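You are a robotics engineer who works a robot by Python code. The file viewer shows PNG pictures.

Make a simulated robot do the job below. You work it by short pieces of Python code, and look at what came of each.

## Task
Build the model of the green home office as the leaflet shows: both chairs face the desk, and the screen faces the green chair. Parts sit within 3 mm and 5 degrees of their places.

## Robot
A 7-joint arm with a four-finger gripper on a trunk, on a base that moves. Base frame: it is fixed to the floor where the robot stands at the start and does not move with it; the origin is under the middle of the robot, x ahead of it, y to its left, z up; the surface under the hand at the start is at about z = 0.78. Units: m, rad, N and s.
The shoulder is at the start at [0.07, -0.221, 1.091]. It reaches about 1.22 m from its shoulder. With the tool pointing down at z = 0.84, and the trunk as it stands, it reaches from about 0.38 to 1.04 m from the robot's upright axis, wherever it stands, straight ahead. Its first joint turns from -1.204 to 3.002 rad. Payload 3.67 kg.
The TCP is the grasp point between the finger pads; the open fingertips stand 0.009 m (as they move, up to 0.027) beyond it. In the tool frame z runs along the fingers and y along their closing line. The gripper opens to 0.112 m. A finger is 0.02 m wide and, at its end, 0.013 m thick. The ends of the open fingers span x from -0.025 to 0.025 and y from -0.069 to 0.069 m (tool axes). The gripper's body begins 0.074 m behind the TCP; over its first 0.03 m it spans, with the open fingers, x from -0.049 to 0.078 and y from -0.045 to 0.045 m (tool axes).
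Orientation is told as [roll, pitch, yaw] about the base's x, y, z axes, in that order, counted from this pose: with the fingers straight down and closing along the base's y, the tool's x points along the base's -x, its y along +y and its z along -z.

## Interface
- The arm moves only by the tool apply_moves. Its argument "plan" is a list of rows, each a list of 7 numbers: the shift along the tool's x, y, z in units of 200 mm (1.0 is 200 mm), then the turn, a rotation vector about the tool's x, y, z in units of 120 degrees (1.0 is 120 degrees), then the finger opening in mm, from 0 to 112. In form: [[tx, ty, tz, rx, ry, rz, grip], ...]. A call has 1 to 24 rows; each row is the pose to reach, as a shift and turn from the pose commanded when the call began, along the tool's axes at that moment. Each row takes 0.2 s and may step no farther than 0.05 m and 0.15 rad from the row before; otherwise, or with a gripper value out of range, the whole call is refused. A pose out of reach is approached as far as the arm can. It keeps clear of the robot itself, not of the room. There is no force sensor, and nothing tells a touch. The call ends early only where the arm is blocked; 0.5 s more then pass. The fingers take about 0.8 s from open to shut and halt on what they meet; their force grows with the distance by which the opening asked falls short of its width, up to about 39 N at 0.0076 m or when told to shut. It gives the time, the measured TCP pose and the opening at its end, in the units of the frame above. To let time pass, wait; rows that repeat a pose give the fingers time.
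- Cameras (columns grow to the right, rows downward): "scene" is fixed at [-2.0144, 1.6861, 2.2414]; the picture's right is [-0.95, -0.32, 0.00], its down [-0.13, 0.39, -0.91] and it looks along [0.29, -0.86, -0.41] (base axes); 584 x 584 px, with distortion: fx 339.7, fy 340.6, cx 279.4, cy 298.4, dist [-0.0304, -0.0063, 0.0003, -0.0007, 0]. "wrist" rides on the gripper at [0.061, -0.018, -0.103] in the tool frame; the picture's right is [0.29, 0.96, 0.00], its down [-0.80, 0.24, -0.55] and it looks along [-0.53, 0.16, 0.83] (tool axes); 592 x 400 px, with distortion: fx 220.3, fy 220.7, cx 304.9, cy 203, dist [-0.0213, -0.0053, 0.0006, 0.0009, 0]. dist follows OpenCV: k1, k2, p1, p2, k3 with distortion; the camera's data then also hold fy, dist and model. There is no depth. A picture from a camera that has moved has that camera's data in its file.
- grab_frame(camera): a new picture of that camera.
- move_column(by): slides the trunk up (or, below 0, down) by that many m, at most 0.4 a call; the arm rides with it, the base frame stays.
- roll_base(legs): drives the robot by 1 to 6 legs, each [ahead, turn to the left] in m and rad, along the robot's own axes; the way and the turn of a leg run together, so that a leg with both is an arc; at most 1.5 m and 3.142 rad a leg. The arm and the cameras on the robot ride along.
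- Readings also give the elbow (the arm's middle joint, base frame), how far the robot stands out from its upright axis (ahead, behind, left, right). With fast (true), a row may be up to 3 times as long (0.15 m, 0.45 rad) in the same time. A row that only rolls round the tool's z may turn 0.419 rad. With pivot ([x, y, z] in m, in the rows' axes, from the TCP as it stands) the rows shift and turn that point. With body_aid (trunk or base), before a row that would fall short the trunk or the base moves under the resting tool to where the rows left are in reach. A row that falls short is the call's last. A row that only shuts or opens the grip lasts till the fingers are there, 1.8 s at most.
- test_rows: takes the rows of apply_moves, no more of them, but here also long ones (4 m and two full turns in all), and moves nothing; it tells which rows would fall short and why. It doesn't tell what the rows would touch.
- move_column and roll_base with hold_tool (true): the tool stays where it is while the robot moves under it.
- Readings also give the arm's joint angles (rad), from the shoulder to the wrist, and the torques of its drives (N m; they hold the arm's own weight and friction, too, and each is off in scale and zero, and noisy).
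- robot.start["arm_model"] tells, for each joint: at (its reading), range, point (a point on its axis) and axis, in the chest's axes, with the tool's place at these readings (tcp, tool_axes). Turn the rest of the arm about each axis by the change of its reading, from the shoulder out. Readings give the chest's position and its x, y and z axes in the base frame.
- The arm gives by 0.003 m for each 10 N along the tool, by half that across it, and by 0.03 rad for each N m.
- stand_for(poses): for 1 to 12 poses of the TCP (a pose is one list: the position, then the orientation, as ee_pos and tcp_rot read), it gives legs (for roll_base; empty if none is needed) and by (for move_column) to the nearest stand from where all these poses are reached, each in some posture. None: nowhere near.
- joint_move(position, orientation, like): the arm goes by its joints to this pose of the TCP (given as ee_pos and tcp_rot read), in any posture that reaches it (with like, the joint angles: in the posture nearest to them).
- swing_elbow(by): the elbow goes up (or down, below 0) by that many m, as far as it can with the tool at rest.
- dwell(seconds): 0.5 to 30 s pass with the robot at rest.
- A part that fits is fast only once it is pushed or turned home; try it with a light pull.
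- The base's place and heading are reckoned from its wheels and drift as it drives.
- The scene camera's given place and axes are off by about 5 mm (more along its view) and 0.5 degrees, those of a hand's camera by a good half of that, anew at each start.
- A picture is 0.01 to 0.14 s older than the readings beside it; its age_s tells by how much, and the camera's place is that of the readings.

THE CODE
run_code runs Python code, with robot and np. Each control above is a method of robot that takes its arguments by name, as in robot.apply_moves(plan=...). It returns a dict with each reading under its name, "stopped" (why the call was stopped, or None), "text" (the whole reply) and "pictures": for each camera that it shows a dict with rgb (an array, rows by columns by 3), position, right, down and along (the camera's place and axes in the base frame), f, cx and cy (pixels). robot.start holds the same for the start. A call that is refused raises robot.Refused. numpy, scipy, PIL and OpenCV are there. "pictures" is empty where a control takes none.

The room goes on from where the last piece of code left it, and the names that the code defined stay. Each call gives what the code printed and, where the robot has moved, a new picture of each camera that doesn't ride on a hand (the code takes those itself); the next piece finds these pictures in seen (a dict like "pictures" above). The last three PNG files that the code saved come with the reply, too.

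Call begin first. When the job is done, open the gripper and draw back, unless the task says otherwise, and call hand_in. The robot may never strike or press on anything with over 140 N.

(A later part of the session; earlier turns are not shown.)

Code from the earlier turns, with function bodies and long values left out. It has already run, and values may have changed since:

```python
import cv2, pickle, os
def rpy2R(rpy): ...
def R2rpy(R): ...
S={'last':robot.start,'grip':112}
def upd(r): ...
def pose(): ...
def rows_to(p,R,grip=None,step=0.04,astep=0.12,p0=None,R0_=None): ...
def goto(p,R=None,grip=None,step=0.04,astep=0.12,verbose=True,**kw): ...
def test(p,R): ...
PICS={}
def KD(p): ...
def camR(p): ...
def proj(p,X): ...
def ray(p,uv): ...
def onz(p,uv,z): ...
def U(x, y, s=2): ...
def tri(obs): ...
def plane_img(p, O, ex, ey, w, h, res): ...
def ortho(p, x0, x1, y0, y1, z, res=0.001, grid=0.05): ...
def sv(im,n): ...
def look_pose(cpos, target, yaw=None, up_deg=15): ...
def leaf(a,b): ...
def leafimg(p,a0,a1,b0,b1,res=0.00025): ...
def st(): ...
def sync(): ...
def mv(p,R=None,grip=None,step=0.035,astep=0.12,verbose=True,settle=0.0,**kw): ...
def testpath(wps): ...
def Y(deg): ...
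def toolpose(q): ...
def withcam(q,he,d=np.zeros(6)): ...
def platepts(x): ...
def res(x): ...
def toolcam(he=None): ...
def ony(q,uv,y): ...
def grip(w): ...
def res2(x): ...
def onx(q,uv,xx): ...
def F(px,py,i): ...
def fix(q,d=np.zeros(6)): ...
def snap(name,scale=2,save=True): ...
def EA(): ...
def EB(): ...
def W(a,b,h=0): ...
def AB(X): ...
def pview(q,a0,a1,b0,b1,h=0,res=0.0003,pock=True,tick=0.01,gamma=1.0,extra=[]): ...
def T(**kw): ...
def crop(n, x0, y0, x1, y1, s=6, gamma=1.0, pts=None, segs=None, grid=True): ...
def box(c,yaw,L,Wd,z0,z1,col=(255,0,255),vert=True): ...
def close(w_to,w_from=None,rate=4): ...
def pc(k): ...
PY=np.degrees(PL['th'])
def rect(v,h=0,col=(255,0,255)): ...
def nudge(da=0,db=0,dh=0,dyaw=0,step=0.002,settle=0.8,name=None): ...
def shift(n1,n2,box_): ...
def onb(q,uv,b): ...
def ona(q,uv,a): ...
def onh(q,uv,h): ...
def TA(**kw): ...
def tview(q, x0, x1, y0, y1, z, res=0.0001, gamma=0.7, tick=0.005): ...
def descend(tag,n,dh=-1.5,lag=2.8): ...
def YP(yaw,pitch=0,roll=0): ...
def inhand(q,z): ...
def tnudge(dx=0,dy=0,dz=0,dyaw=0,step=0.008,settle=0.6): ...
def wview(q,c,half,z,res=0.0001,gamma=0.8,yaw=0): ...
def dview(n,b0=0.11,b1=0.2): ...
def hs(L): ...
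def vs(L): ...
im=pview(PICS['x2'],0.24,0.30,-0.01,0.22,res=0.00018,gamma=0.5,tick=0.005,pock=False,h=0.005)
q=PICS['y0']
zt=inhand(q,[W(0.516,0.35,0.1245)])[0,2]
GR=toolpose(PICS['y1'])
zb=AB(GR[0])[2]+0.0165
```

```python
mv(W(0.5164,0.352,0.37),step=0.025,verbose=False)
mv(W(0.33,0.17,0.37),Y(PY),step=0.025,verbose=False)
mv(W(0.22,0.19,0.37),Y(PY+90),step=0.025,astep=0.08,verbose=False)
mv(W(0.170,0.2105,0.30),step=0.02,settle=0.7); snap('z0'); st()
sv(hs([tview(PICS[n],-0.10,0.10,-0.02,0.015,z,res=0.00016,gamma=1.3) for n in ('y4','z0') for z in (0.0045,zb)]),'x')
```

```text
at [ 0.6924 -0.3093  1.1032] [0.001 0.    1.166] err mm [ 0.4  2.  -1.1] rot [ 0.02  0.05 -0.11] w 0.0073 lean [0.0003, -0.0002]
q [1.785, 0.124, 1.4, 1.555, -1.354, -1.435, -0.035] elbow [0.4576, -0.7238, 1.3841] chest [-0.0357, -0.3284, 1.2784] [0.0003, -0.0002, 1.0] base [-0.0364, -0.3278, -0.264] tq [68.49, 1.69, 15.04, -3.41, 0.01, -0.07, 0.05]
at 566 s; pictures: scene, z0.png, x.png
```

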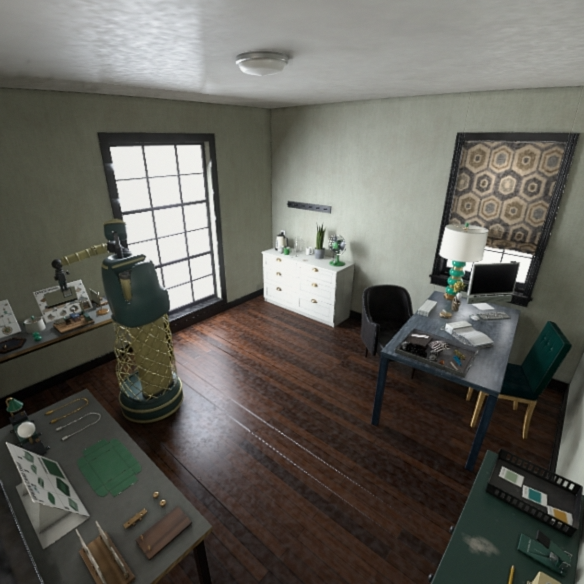

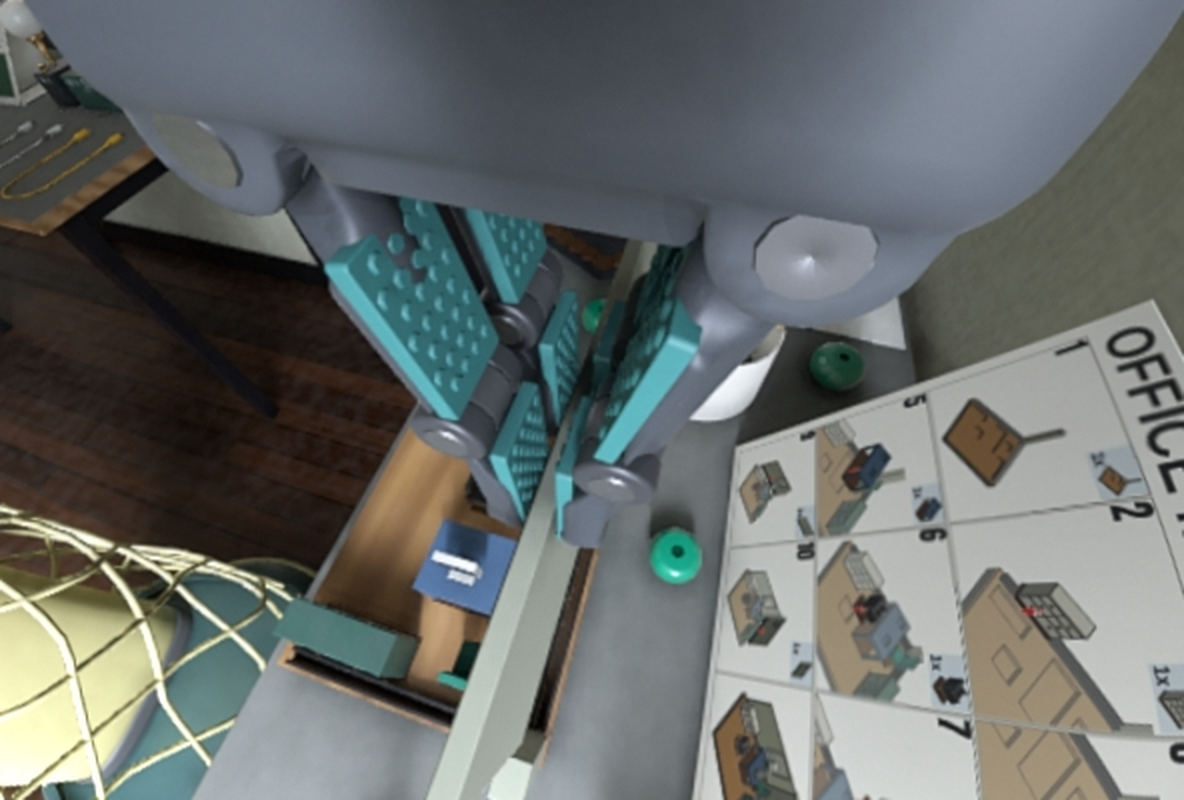

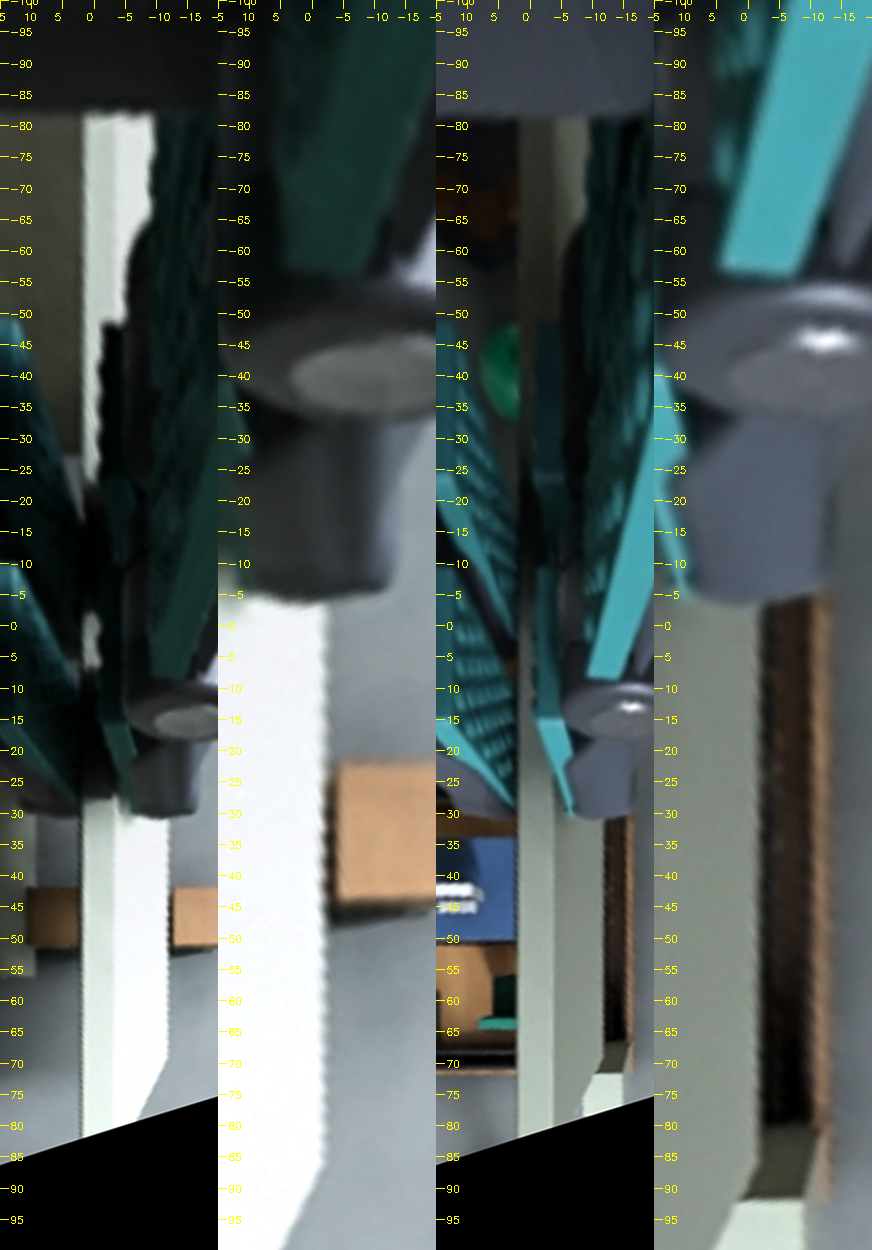

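```python
mv(W(0.171,0.2105,0.24),step=0.012,settle=0.5); snap('z1',save=False)
mv(W(0.171,0.2105,0.165),step=0.010,settle=0.7); snap('z2'); print(np.round(1000*AB(toolpose(PICS['z2'])[0]),1)); st()
def gview(n,h=0.005): return pview(PICS[n],0.16,0.29,0.195,0.235,res=0.0001,gamma=0.6,tick=0.005,pock=False,h=h)
sv(vs([gview('x0'),gview('z1'),gview('z2')]),'x')
```

```text
at [ 0.6906 -0.3096  1.0446] [0.001 0.    1.166] err mm [-1.   2.6  0.3] rot [ 0.02  0.05 -0.11] w 0.0073 lean [0.0002, -0.0001]
at [ 0.6916 -0.3118  0.9709] [0.001 0.    1.166] err mm [0.  0.4 1.6] rot [ 0.02  0.05 -0.11] w 0.0073 lean [0.0002, -0.0002]
[169.8 209.8 165.3]
q [1.649, 0.11, 1.299, 1.55, -1.485, -1.309, -0.014] elbow [0.4686, -0.7193, 1.3128] chest [-0.0367, -0.3296, 1.281] [0.0002, -0.0002, 1.0] base [-0.0364, -0.3278, -0.264] tq [69.48, 0.46, 15.05, -2.04, -0.08, -0.07, -0.07]
at 571 s; pictures: scene, z2.png, x.png
```

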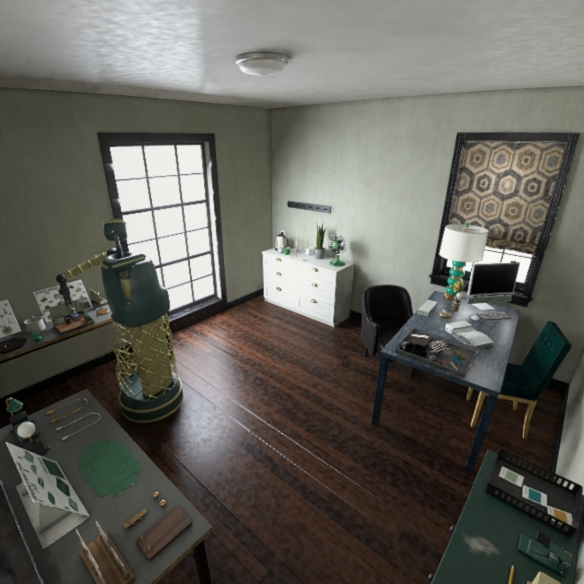

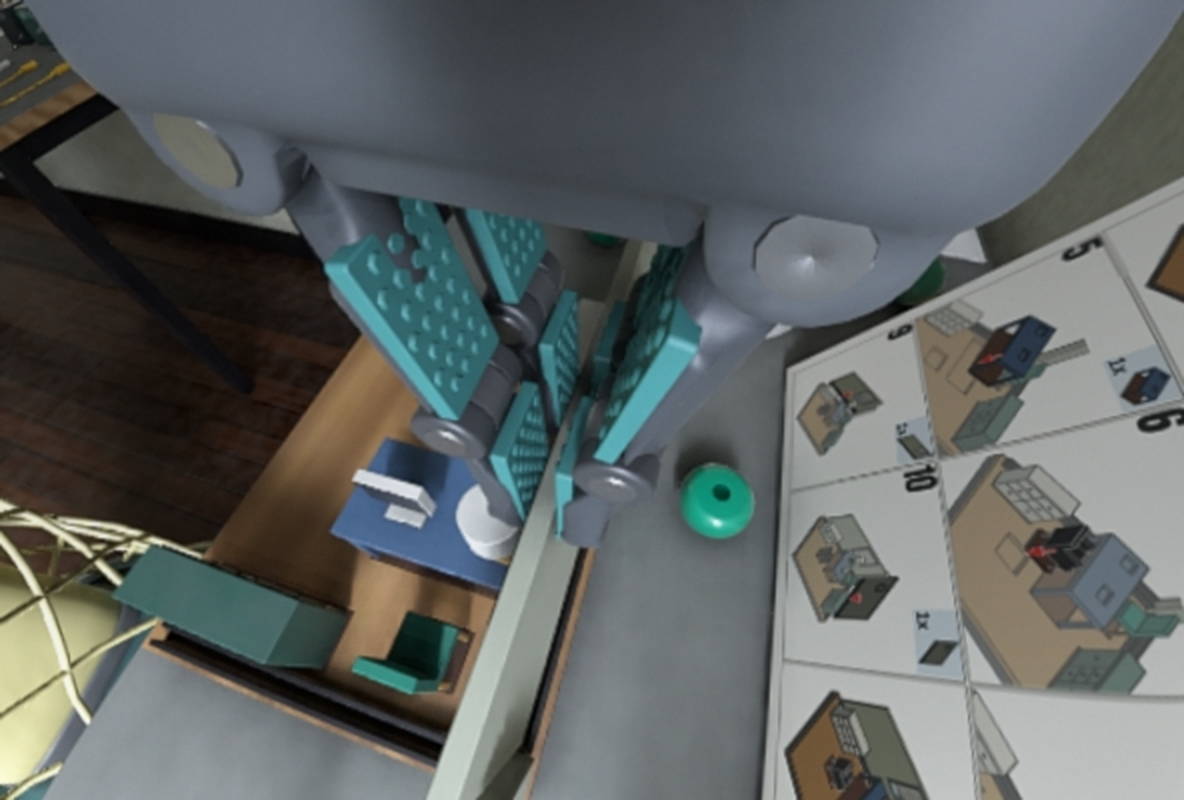

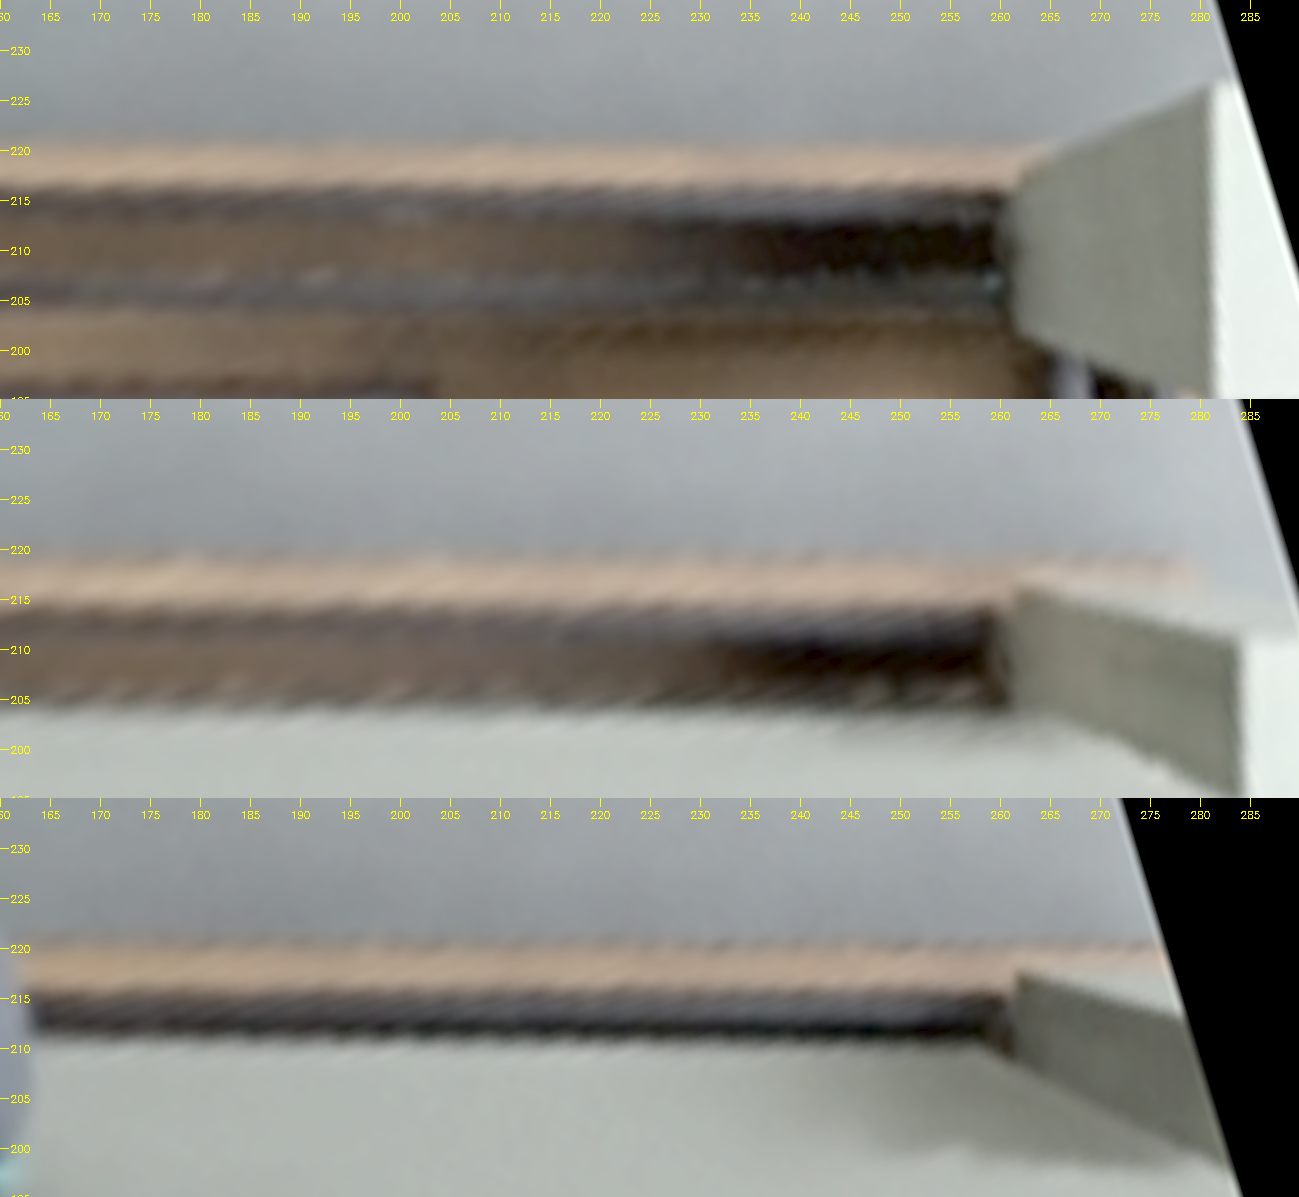

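```python
nudge(3.0,0.2,-10,step=0.003,name='z3')
sv(vs([gview('z2'),gview('z3')]),'x')
```

```text
cmd [174.  210.7 155. ] meas [172.5 209.7 155.2] rot [ 0.05  0.03 -0.18] w 0.0073 tq [68.32, 0.49, 14.76, -1.27, -0.25, 0.0, 0.02]
at 573 s; pictures: scene, x.png
```

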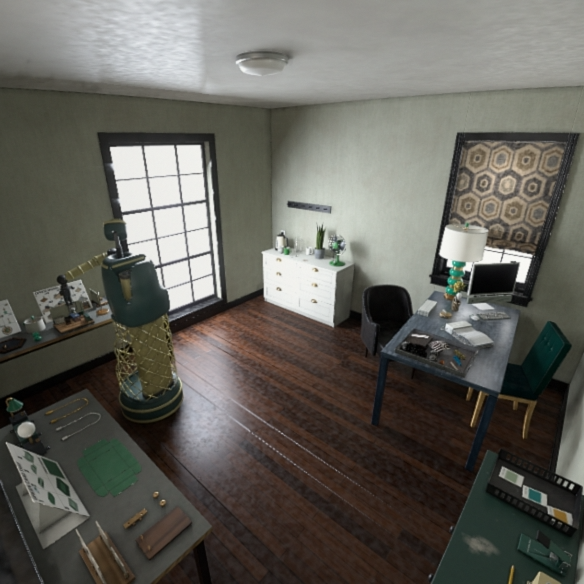

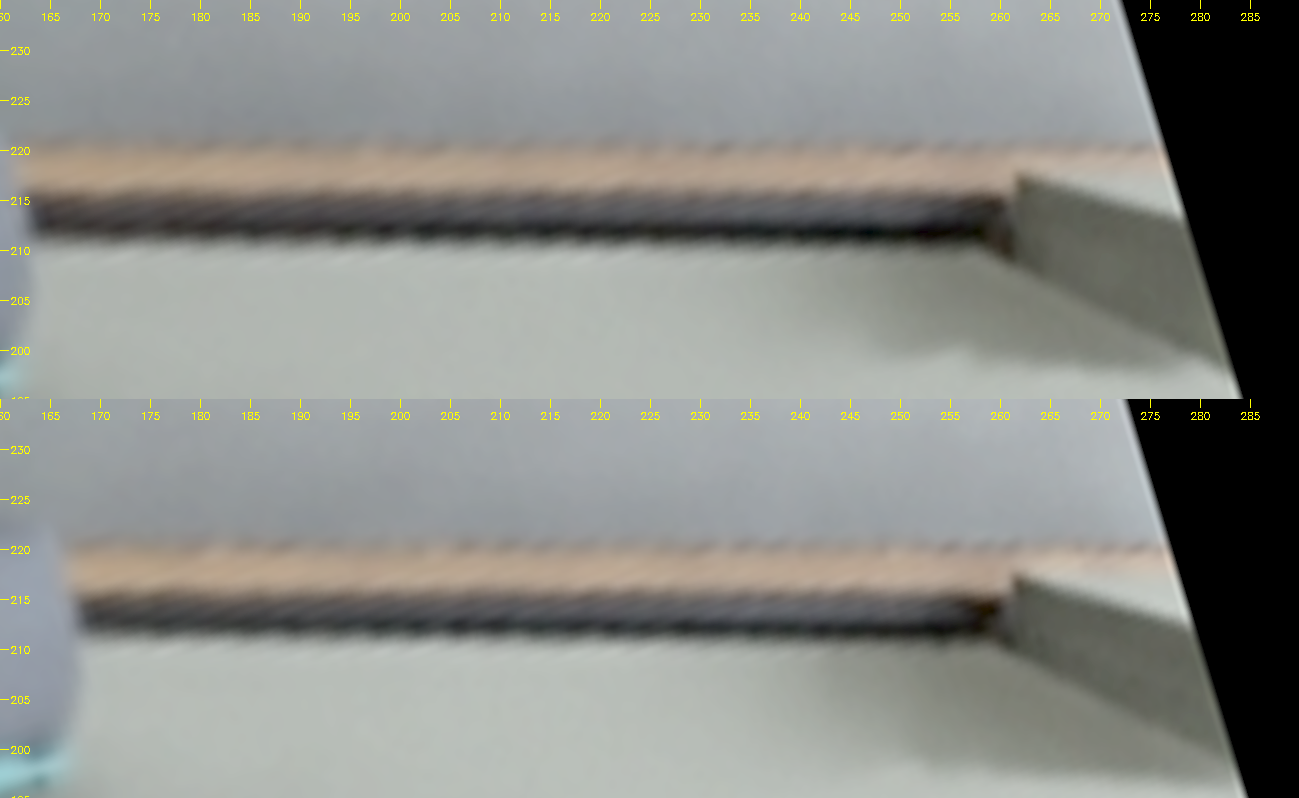

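```python
nudge(0.3,0.3,0,dyaw=0.1)
n=descend('z4',16,dh=-1.6,lag=2.5)
sv(vs([gview('z3'),gview(n)]),'x')
```

```text
cmd [174.3 211.  155. ] meas [173.5 209.5 155.1] rot [ 0.02  0.05 -0.21] w 0.0073 tq [67.99, 0.48, 14.24, -1.25, -0.11, -0.01, 0.01]
cmd [174.3 211.  153.4] meas [173.3 210.7 153. ] rot [-0.13  0.   -0.14] w 0.0073 tq [68.97, 0.15, 14.9, -1.26, 0.09, -0.07, 0.06]
cmd [174.3 211.  151.8] meas [173.  210.9 152.3] rot [-0.05  0.01 -0.15] w 0.0073 tq [68.94, 0.6, 14.51, -1.39, -0.01, -0.07, -0.05]
cmd [174.3 211.  150.2] meas [173.6 210.6 150.1] rot [-0.12  0.04 -0.15] w 0.0073 tq [69.54, 0.48, 14.81, -1.6, -0.19, 0.08, 0.09]
cmd [174.3 211.  148.6] meas [173.5 210.8 147.6] rot [-0.12  0.02 -0.04] w 0.0073 tq [69.45, 0.39, 14.56, -1.71, -0.17, -0.01, 0.08]
cmd [174.3 211.  147. ] meas [173.5 210.4 146. ] rot [-0.09  0.09 -0.06] w 0.0073 tq [69.57, 0.54, 15.06, -1.77, -0.32, -0.09, 0.08]
cmd [174.3 211.  145.4] meas [173.6 211.  144.1] rot [-0.13  0.02 -0.2 ] w 0.0073 tq [68.75, 0.16, 15.04, -1.8, -0.09, 0.06, 0.0]
cmd [174.3 211.  143.8] meas [173.5 210.  143.1] rot [-0.11  0.11 -0.22] w 0.0073 tq [69.44, 0.2, 14.95, -1.73, -0.15, -0.09, 0.01]
cmd [174.3 211.  142.2] meas [172.8 211.5 141.1] rot [-0.04  0.06 -0.19] w 0.0073 tq [69.28, 0.67, 14.83, -1.14, -0.17, 0.06, 0.13]
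cmd [174.3 211.  140.6] meas [173.7 211.2 140.6] rot [ 0.05  0.05 -0.15] w 0.0073 tq [70.02, 0.1, 14.4, -1.01, -0.23, 0.02, 0.07]
cmd [174.3 211.  139. ] meas [173.6 210.6 139.9] rot [-0.09  0.03 -0.17] w 0.0073 tq [68.65, -0.75, 15.08, -0.98, -0.09, 0.47, 0.1]
cmd [174.3 211.  137.4] meas [173.6 210.8 139.3] rot [ 0.11 -0.04 -0.12] w 0.0073 tq [65.82, -0.89, 13.64, -0.78, -0.17, 0.39, 0.11]
cmd [174.3 211.  135.8] meas [173.6 210.8 139.3] rot [ 0.09 -0.1  -0.12] w 0.0073 tq [62.39, -0.47, 12.23, -1.2, -0.1, 0.2, 0.03]
stall
at 588 s; pictures: scene, x.png
```

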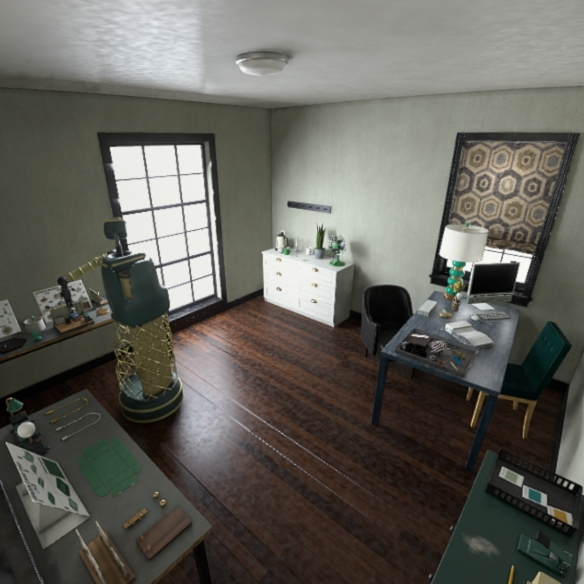

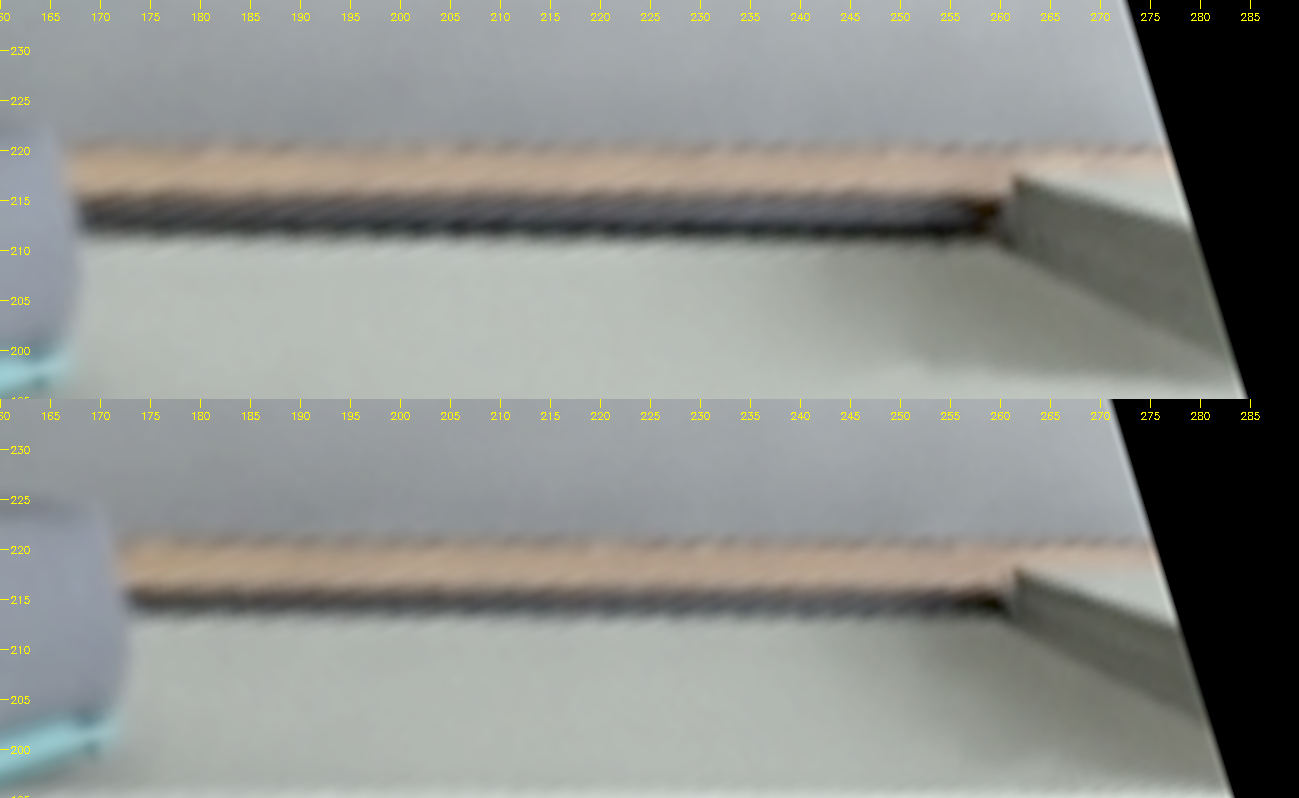

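```python
nudge(0,0,-2,name='z5'); nudge(0,0,-2,name='z6')
print(shift('z3','z6',(420,700,500,780)))
nudge(0,0,6.5,name='z7')
```

```text
cmd [174.3 211.  133.8] meas [174.5 210.3 138.1] rot [ 0.03 -0.12 -0.1 ] w 0.0073 tq [59.35, -1.59, 11.51, -0.82, 0.03, 0.75, 0.07]
cmd [174.3 211.  131.8] meas [174.4 210.2 138.5] rot [ 0.01  0.   -0.1 ] w 0.0073 tq [55.67, -1.98, 10.61, -0.45, -0.18, 1.37, 0.1]
[-1.13  2.28  0.98]
cmd [174.3 211.  138.3] meas [173.7 210.6 139.1] rot [ 0.14 -0.   -0.11] w 0.0073 tq [66.14, 0.52, 13.17, -1.45, -0.21, -0.28, 0.04]
at 593 s; pictures: scene
```

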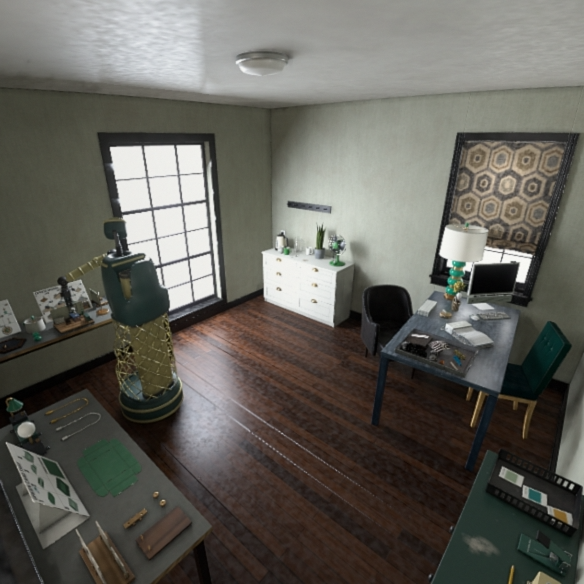

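```python
grip(12); grip(24)
nudge(0,0,60,step=0.012,settle=0)
mv(W(0.17,0.15,0.23),Y(PY),grip=112,verbose=False)
mv(W(0.20,0.12,0.17),YP(PY-17,-35),step=0.025,settle=0.7); snap('A0')
mv(W(0.09,0.10,0.17),YP(PY-17,-35),step=0.025,settle=0.7); snap('A1')
def bview(n,a0,a1,h0,h1,b,res=0.00025,gamma=0.7,tick=0.01):
    im=plane_img(PICS[n],W(a0,b,h1),EA(),[0,0,-1],int((a1-a0)/res),int((h1-h0)/res),res); im=(255*(im/255.)**gamma).astype(np.uint8)
    for a in np.arange(np.ceil(a0/tick)*tick,a1,tick):
        i=int(round((a-a0)/res)); cv2.line(im,(i,0),(i,8),(255,255,0),1); cv2.putText(im,'%d'%round(a*1000),(i-10,20),0,0.33,(255,255,0),1)
    for h in np.arange(np.ceil(h0/tick)*tick,h1,tick):
        j=int(round((h1-h)/res)); cv2.line(im,(0,j),(8,j),(255,255,0),1); cv2.putText(im,'%d'%round(h*1000),(10,j+4),0,0.33,(255,255,0),1)
    return im
sv(vs([bview(n,-0.01,0.29,-0.01,0.155,0.2075) for n in ('A0','A1')]),'x')
```

```text
grip 12 -> 0.0119
grip 24 -> 0.0236
cmd [174.3 211.  198.3] meas [175.6 209.2 195.7] rot [ 0.21 -0.09 -0.16] w 0.0236 tq [69.55, 0.39, 14.75, -1.51, -0.12, 0.0, 0.07]
at [ 0.5968 -0.3032  0.9737] [ 0.003 -0.612 -0.695] err mm [-0.1  0.2 -0.6] rot [ 0.07 -0.14  0.36] w 0.1119 lean [0.0002, -0.0004]
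at [ 0.6213 -0.1941  0.9716] [ 0.001 -0.612 -0.697] err mm [-0.4  0.3 -2.7] rot [-0.01 -0.08  0.18] w 0.1119 lean [0.0002, 0.0]
at 604 s; pictures: scene, A0.png, A1.png, x.png
```

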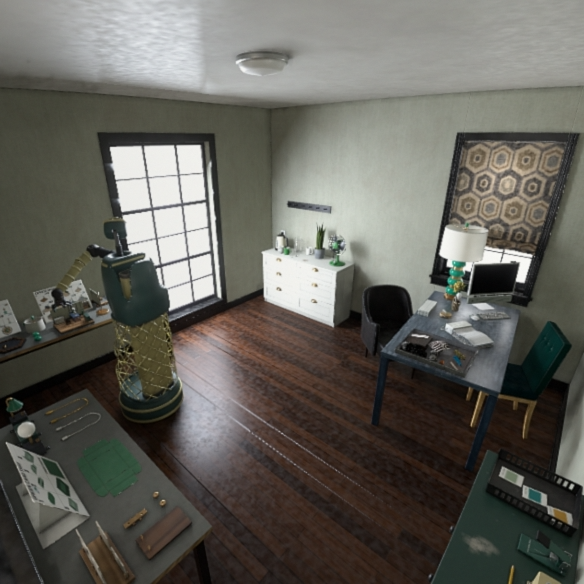

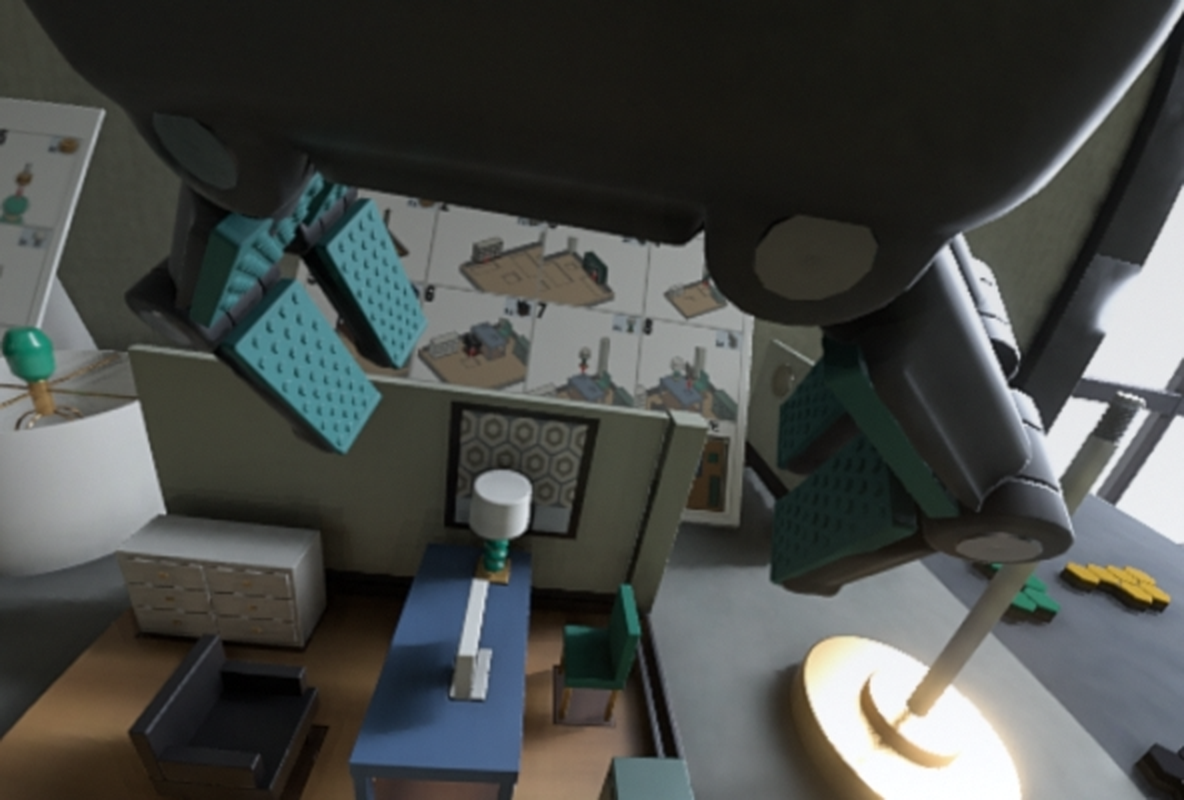

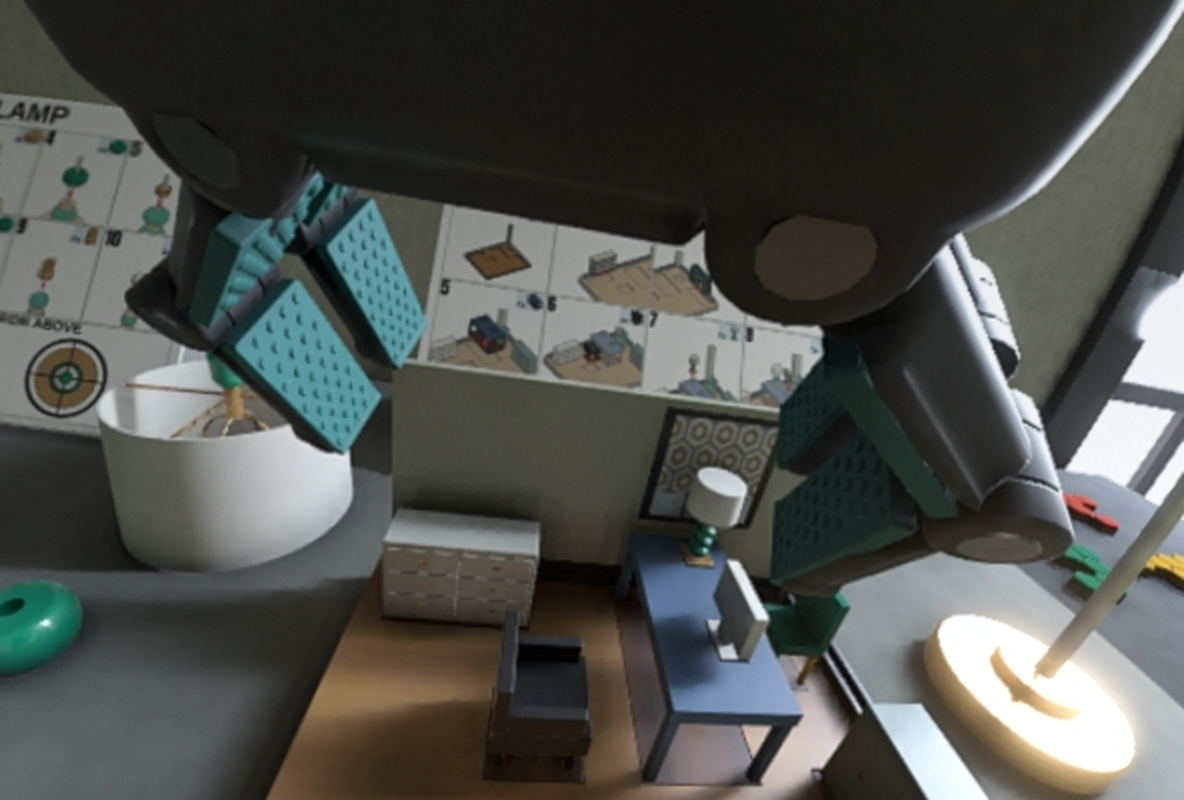

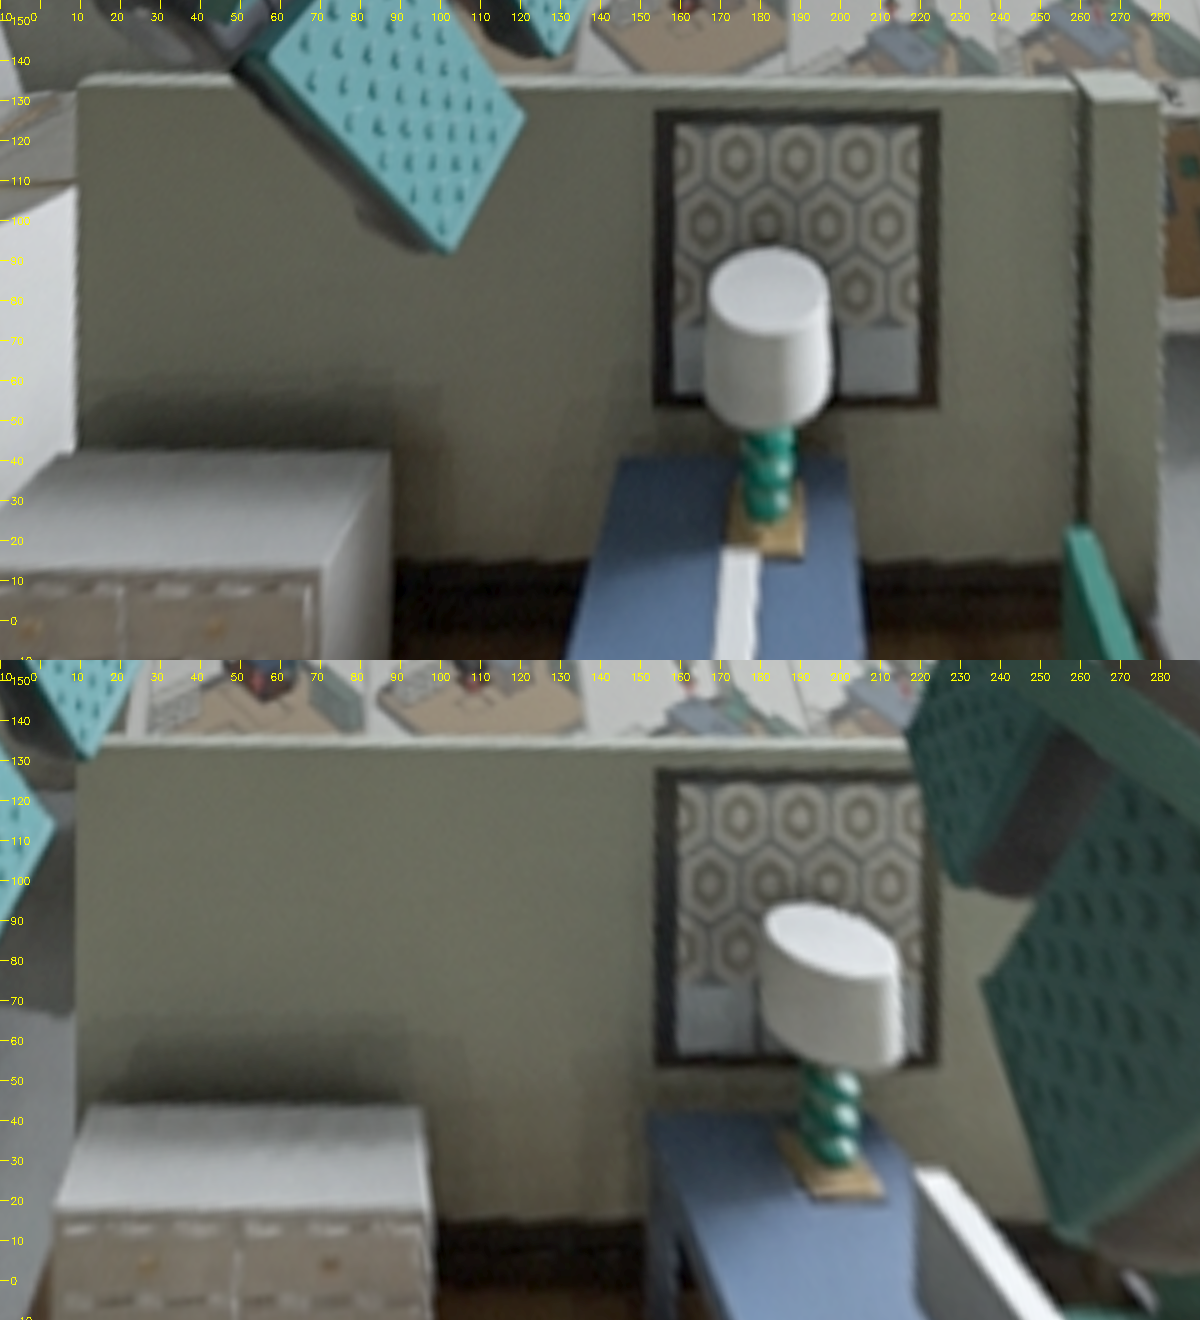

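```python
mv(W(0.15,0.10,0.24),Y(PY),grip=60,verbose=False)
mv(W(0.25,0.12,0.29),verbose=False)
mv(W(0.46,0.28,0.29),verbose=False)
mv(W(0.456,0.36,0.22),verbose=False)
mv(W(0.456,0.372,0.17),step=0.02,grip=40,settle=0.7); snap('B0'); st()
sv(pview(PICS['B0'],0.42,0.50,0.28,0.51,res=0.00018,gamma=1.0,tick=0.005,pock=False,h=0.1245),'y')
```

```text
at [ 0.7273 -0.6383  0.9722] [ 0.     0.003 -0.401] err mm [-1.1 -0.6 -2.1] rot [0.07 0.16 0.1 ] w 0.0396 lean [0.0002, -0.0005]
q [1.669, 0.543, 1.244, 1.553, -1.477, -1.299, 1.117] elbow [0.353, -0.9116, 1.3206] chest [-0.0368, -0.3302, 1.2865] [0.0002, -0.0005, 1.0] base [-0.0364, -0.3278, -0.264] tq [70.45, -0.55, 14.01, -1.86, -0.09, -0.09, -0.05]
at 613 s; pictures: scene, B0.png, y.png
```

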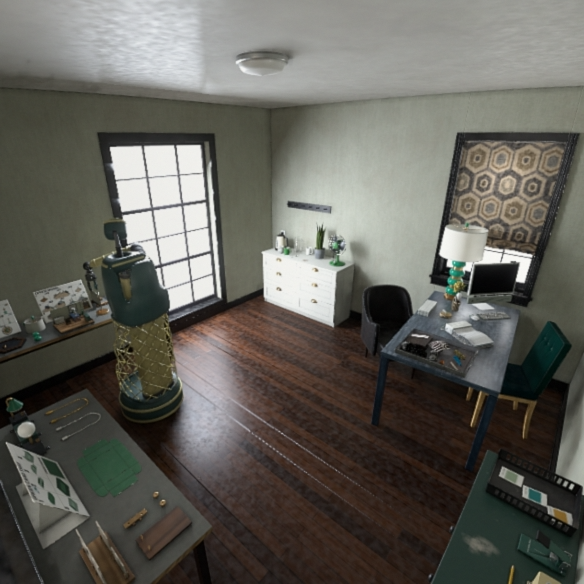

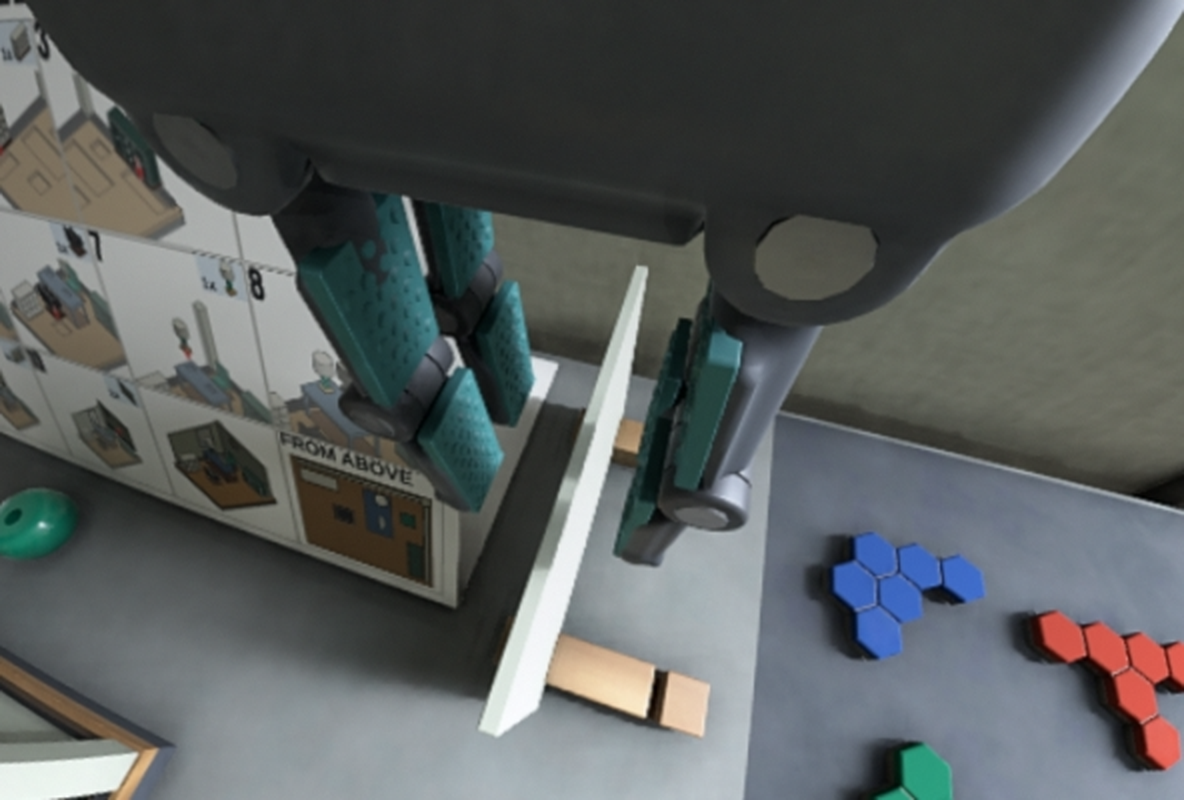

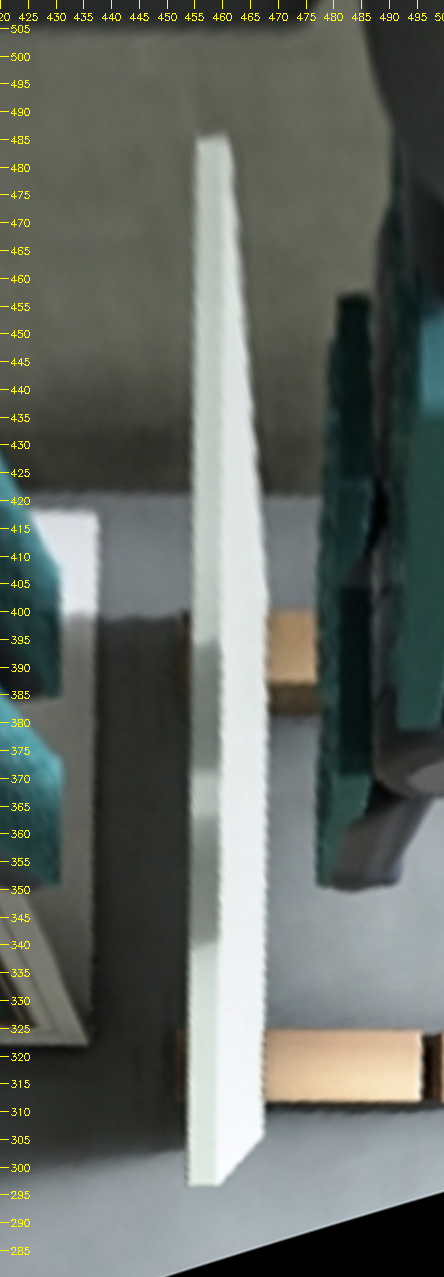

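```python
mv(W(0.4570,0.377,0.165),Y(PY-0.4),grip=26,step=0.015,verbose=False)
mv(W(0.4570,0.377,0.129),step=0.008,settle=0.7); snap('B1',save=False)
q=PICS['B1']; zt=inhand(q,[W(0.457,0.377,0.1245)])[0,2]; print(zt,np.round(1000*AB(toolpose(q)[0]),1))
sv(hs([tview(q,-0.10,0.10,-0.025,0.025,z,res=0.00016,gamma=1.3) for z in (zt,zt+0.141)]),'x')
```

```text
at [ 0.7309 -0.6413  0.9316] [ 0.002  0.002 -0.41 ] err mm [-1.7 -0.7 -1.7] rot [ 0.15  0.06 -0.01] w 0.0255 lean [0.0001, -0.0005]
0.0034277394397680566 [457.3 376.7 127.9]
at 615 s; pictures: scene, x.png
```

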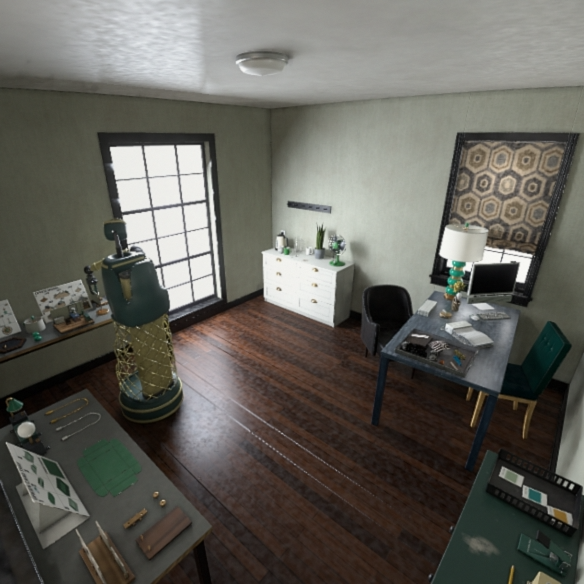

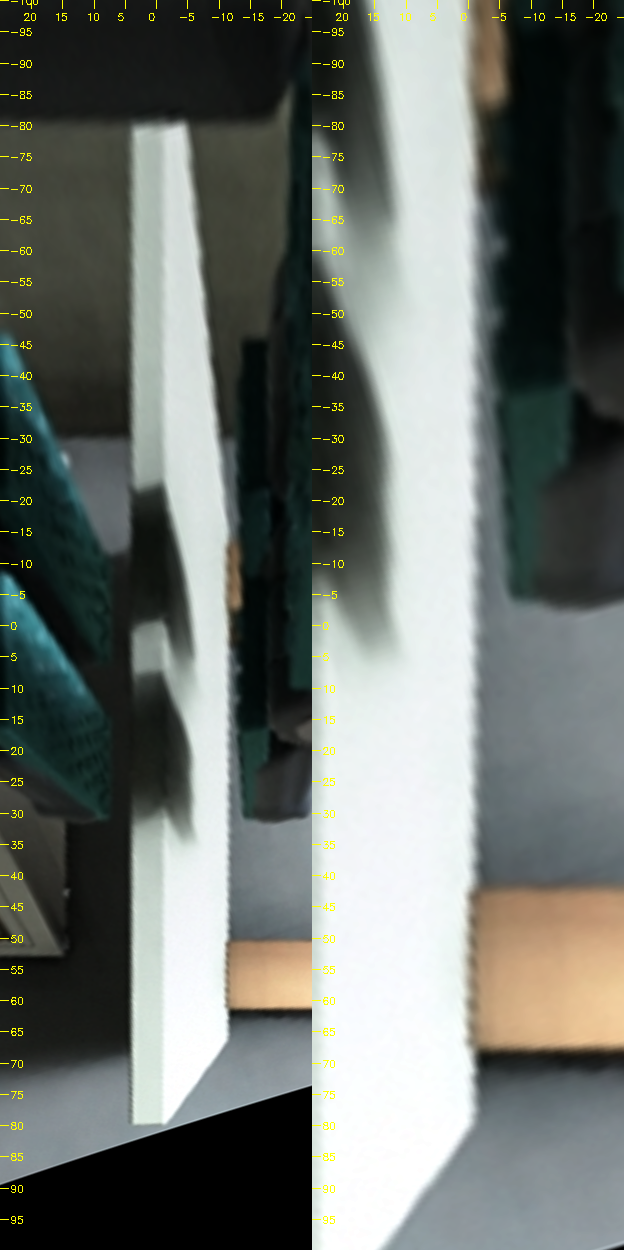

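```python
tnudge(0,1.2,0,step=0.002)
close(0.0,rate=3.5); snap('B2',save=False); GR=toolpose(PICS['B2']); print(np.round(1000*AB(GR[0]),1),S['last']['joint torques'])
nudge(0,0,6,step=0.002,name='B3')
nudge(0,0,34,step=0.005,name='B4')
zb=AB(GR[0])[2]+0.0165; print(zb)
sv(hs([tview(PICS[n],-0.09,0.09,-0.02,0.015,z,res=0.00015,gamma=1.3) for n in ('B2','B4') for z in (zb-0.141,zb)]),'x')
```

```text
at [ 0.732  -0.6397  0.933 ] [ 0.002  0.002 -0.41 ] err mm [-1.1 -0.2 -0.3] rot [ 0.15  0.06 -0.01] w 0.0255 lean [0.0001, -0.0004]
closed to 0.0 reads 0.0062
[456.2 376.7 129. ] [71.12, -0.8, 14.24, -1.24, -0.14, 0.15, 0.07]
cmd [455.8 377.  135. ] meas [455.6 375.4 135.4] rot [-0.13  0.07  0.01] w 0.0062 tq [70.88, -0.47, 14.98, -1.7, 0.09, -0.01, -0.01]
cmd [455.8 377.  169. ] meas [457.  376.  169.6] rot [-0.08  0.    0.08] w 0.0062 tq [70.97, -1.03, 14.85, -1.77, -0.05, 0.05, 0.05]
0.14548647508523765
at 624 s; pictures: scene, x.png
```

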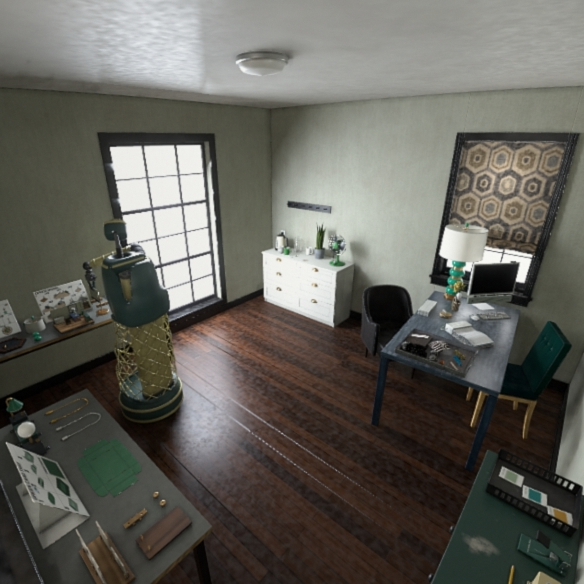

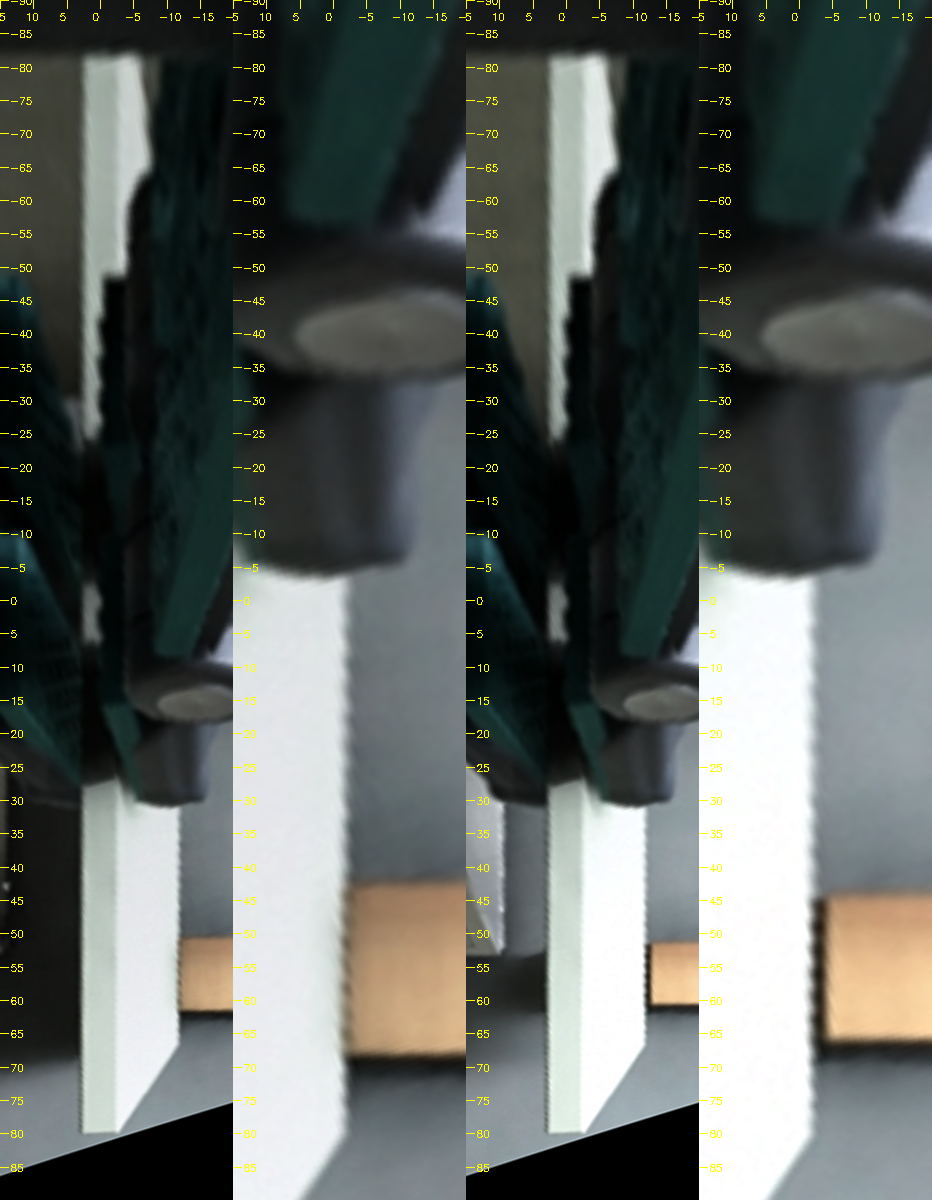

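```python
mv(W(0.458,0.377,0.37),step=0.025,verbose=False)
mv(W(0.44,0.30,0.37),Y(PY-0.1),step=0.025,verbose=False)
mv(W(0.2707,0.086,0.37),step=0.025,verbose=False)
mv(W(0.2707,0.086,0.29),step=0.02,settle=0.6); snap('C0',save=False)
mv(W(0.2707,0.086,0.165),step=0.010,settle=0.7); snap('C1'); print(np.round(1000*AB(toolpose(PICS['C1'])[0]),1)); st()
def sview(n,h=0.005): return pview(PICS[n],0.255,0.29,-0.005,0.11,res=0.0001,gamma=0.6,tick=0.005,pock=False,h=h)
sv(hs([sview('x2'),sview('C0'),sview('C1')]),'x')
```

```text
at [ 0.5361 -0.3552  1.0936] [-0.002 -0.001 -0.409] err mm [-1.8 -0.1 -0.7] rot [-0.13 -0.01 -0.25] w 0.0062 lean [0.0001, -0.0003]
at [ 0.5369 -0.3542  0.9682] [-0.002 -0.001 -0.409] err mm [-1.   0.9 -1.1] rot [-0.13 -0.01 -0.25] w 0.0062 lean [0.0002, -0.0002]
[269.8  84.8 164.3]
q [1.754, 0.26, 1.204, 1.986, -1.532, -1.211, 1.827] elbow [0.4332, -0.7917, 1.3627] chest [-0.0363, -0.3288, 1.279] [0.0002, -0.0002, 1.0] base [-0.0364, -0.3278, -0.264] tq [61.59, 0.16, 13.72, -1.53, -0.14, -0.08, 0.03]
at 636 s; pictures: scene, C1.png, x.png
```

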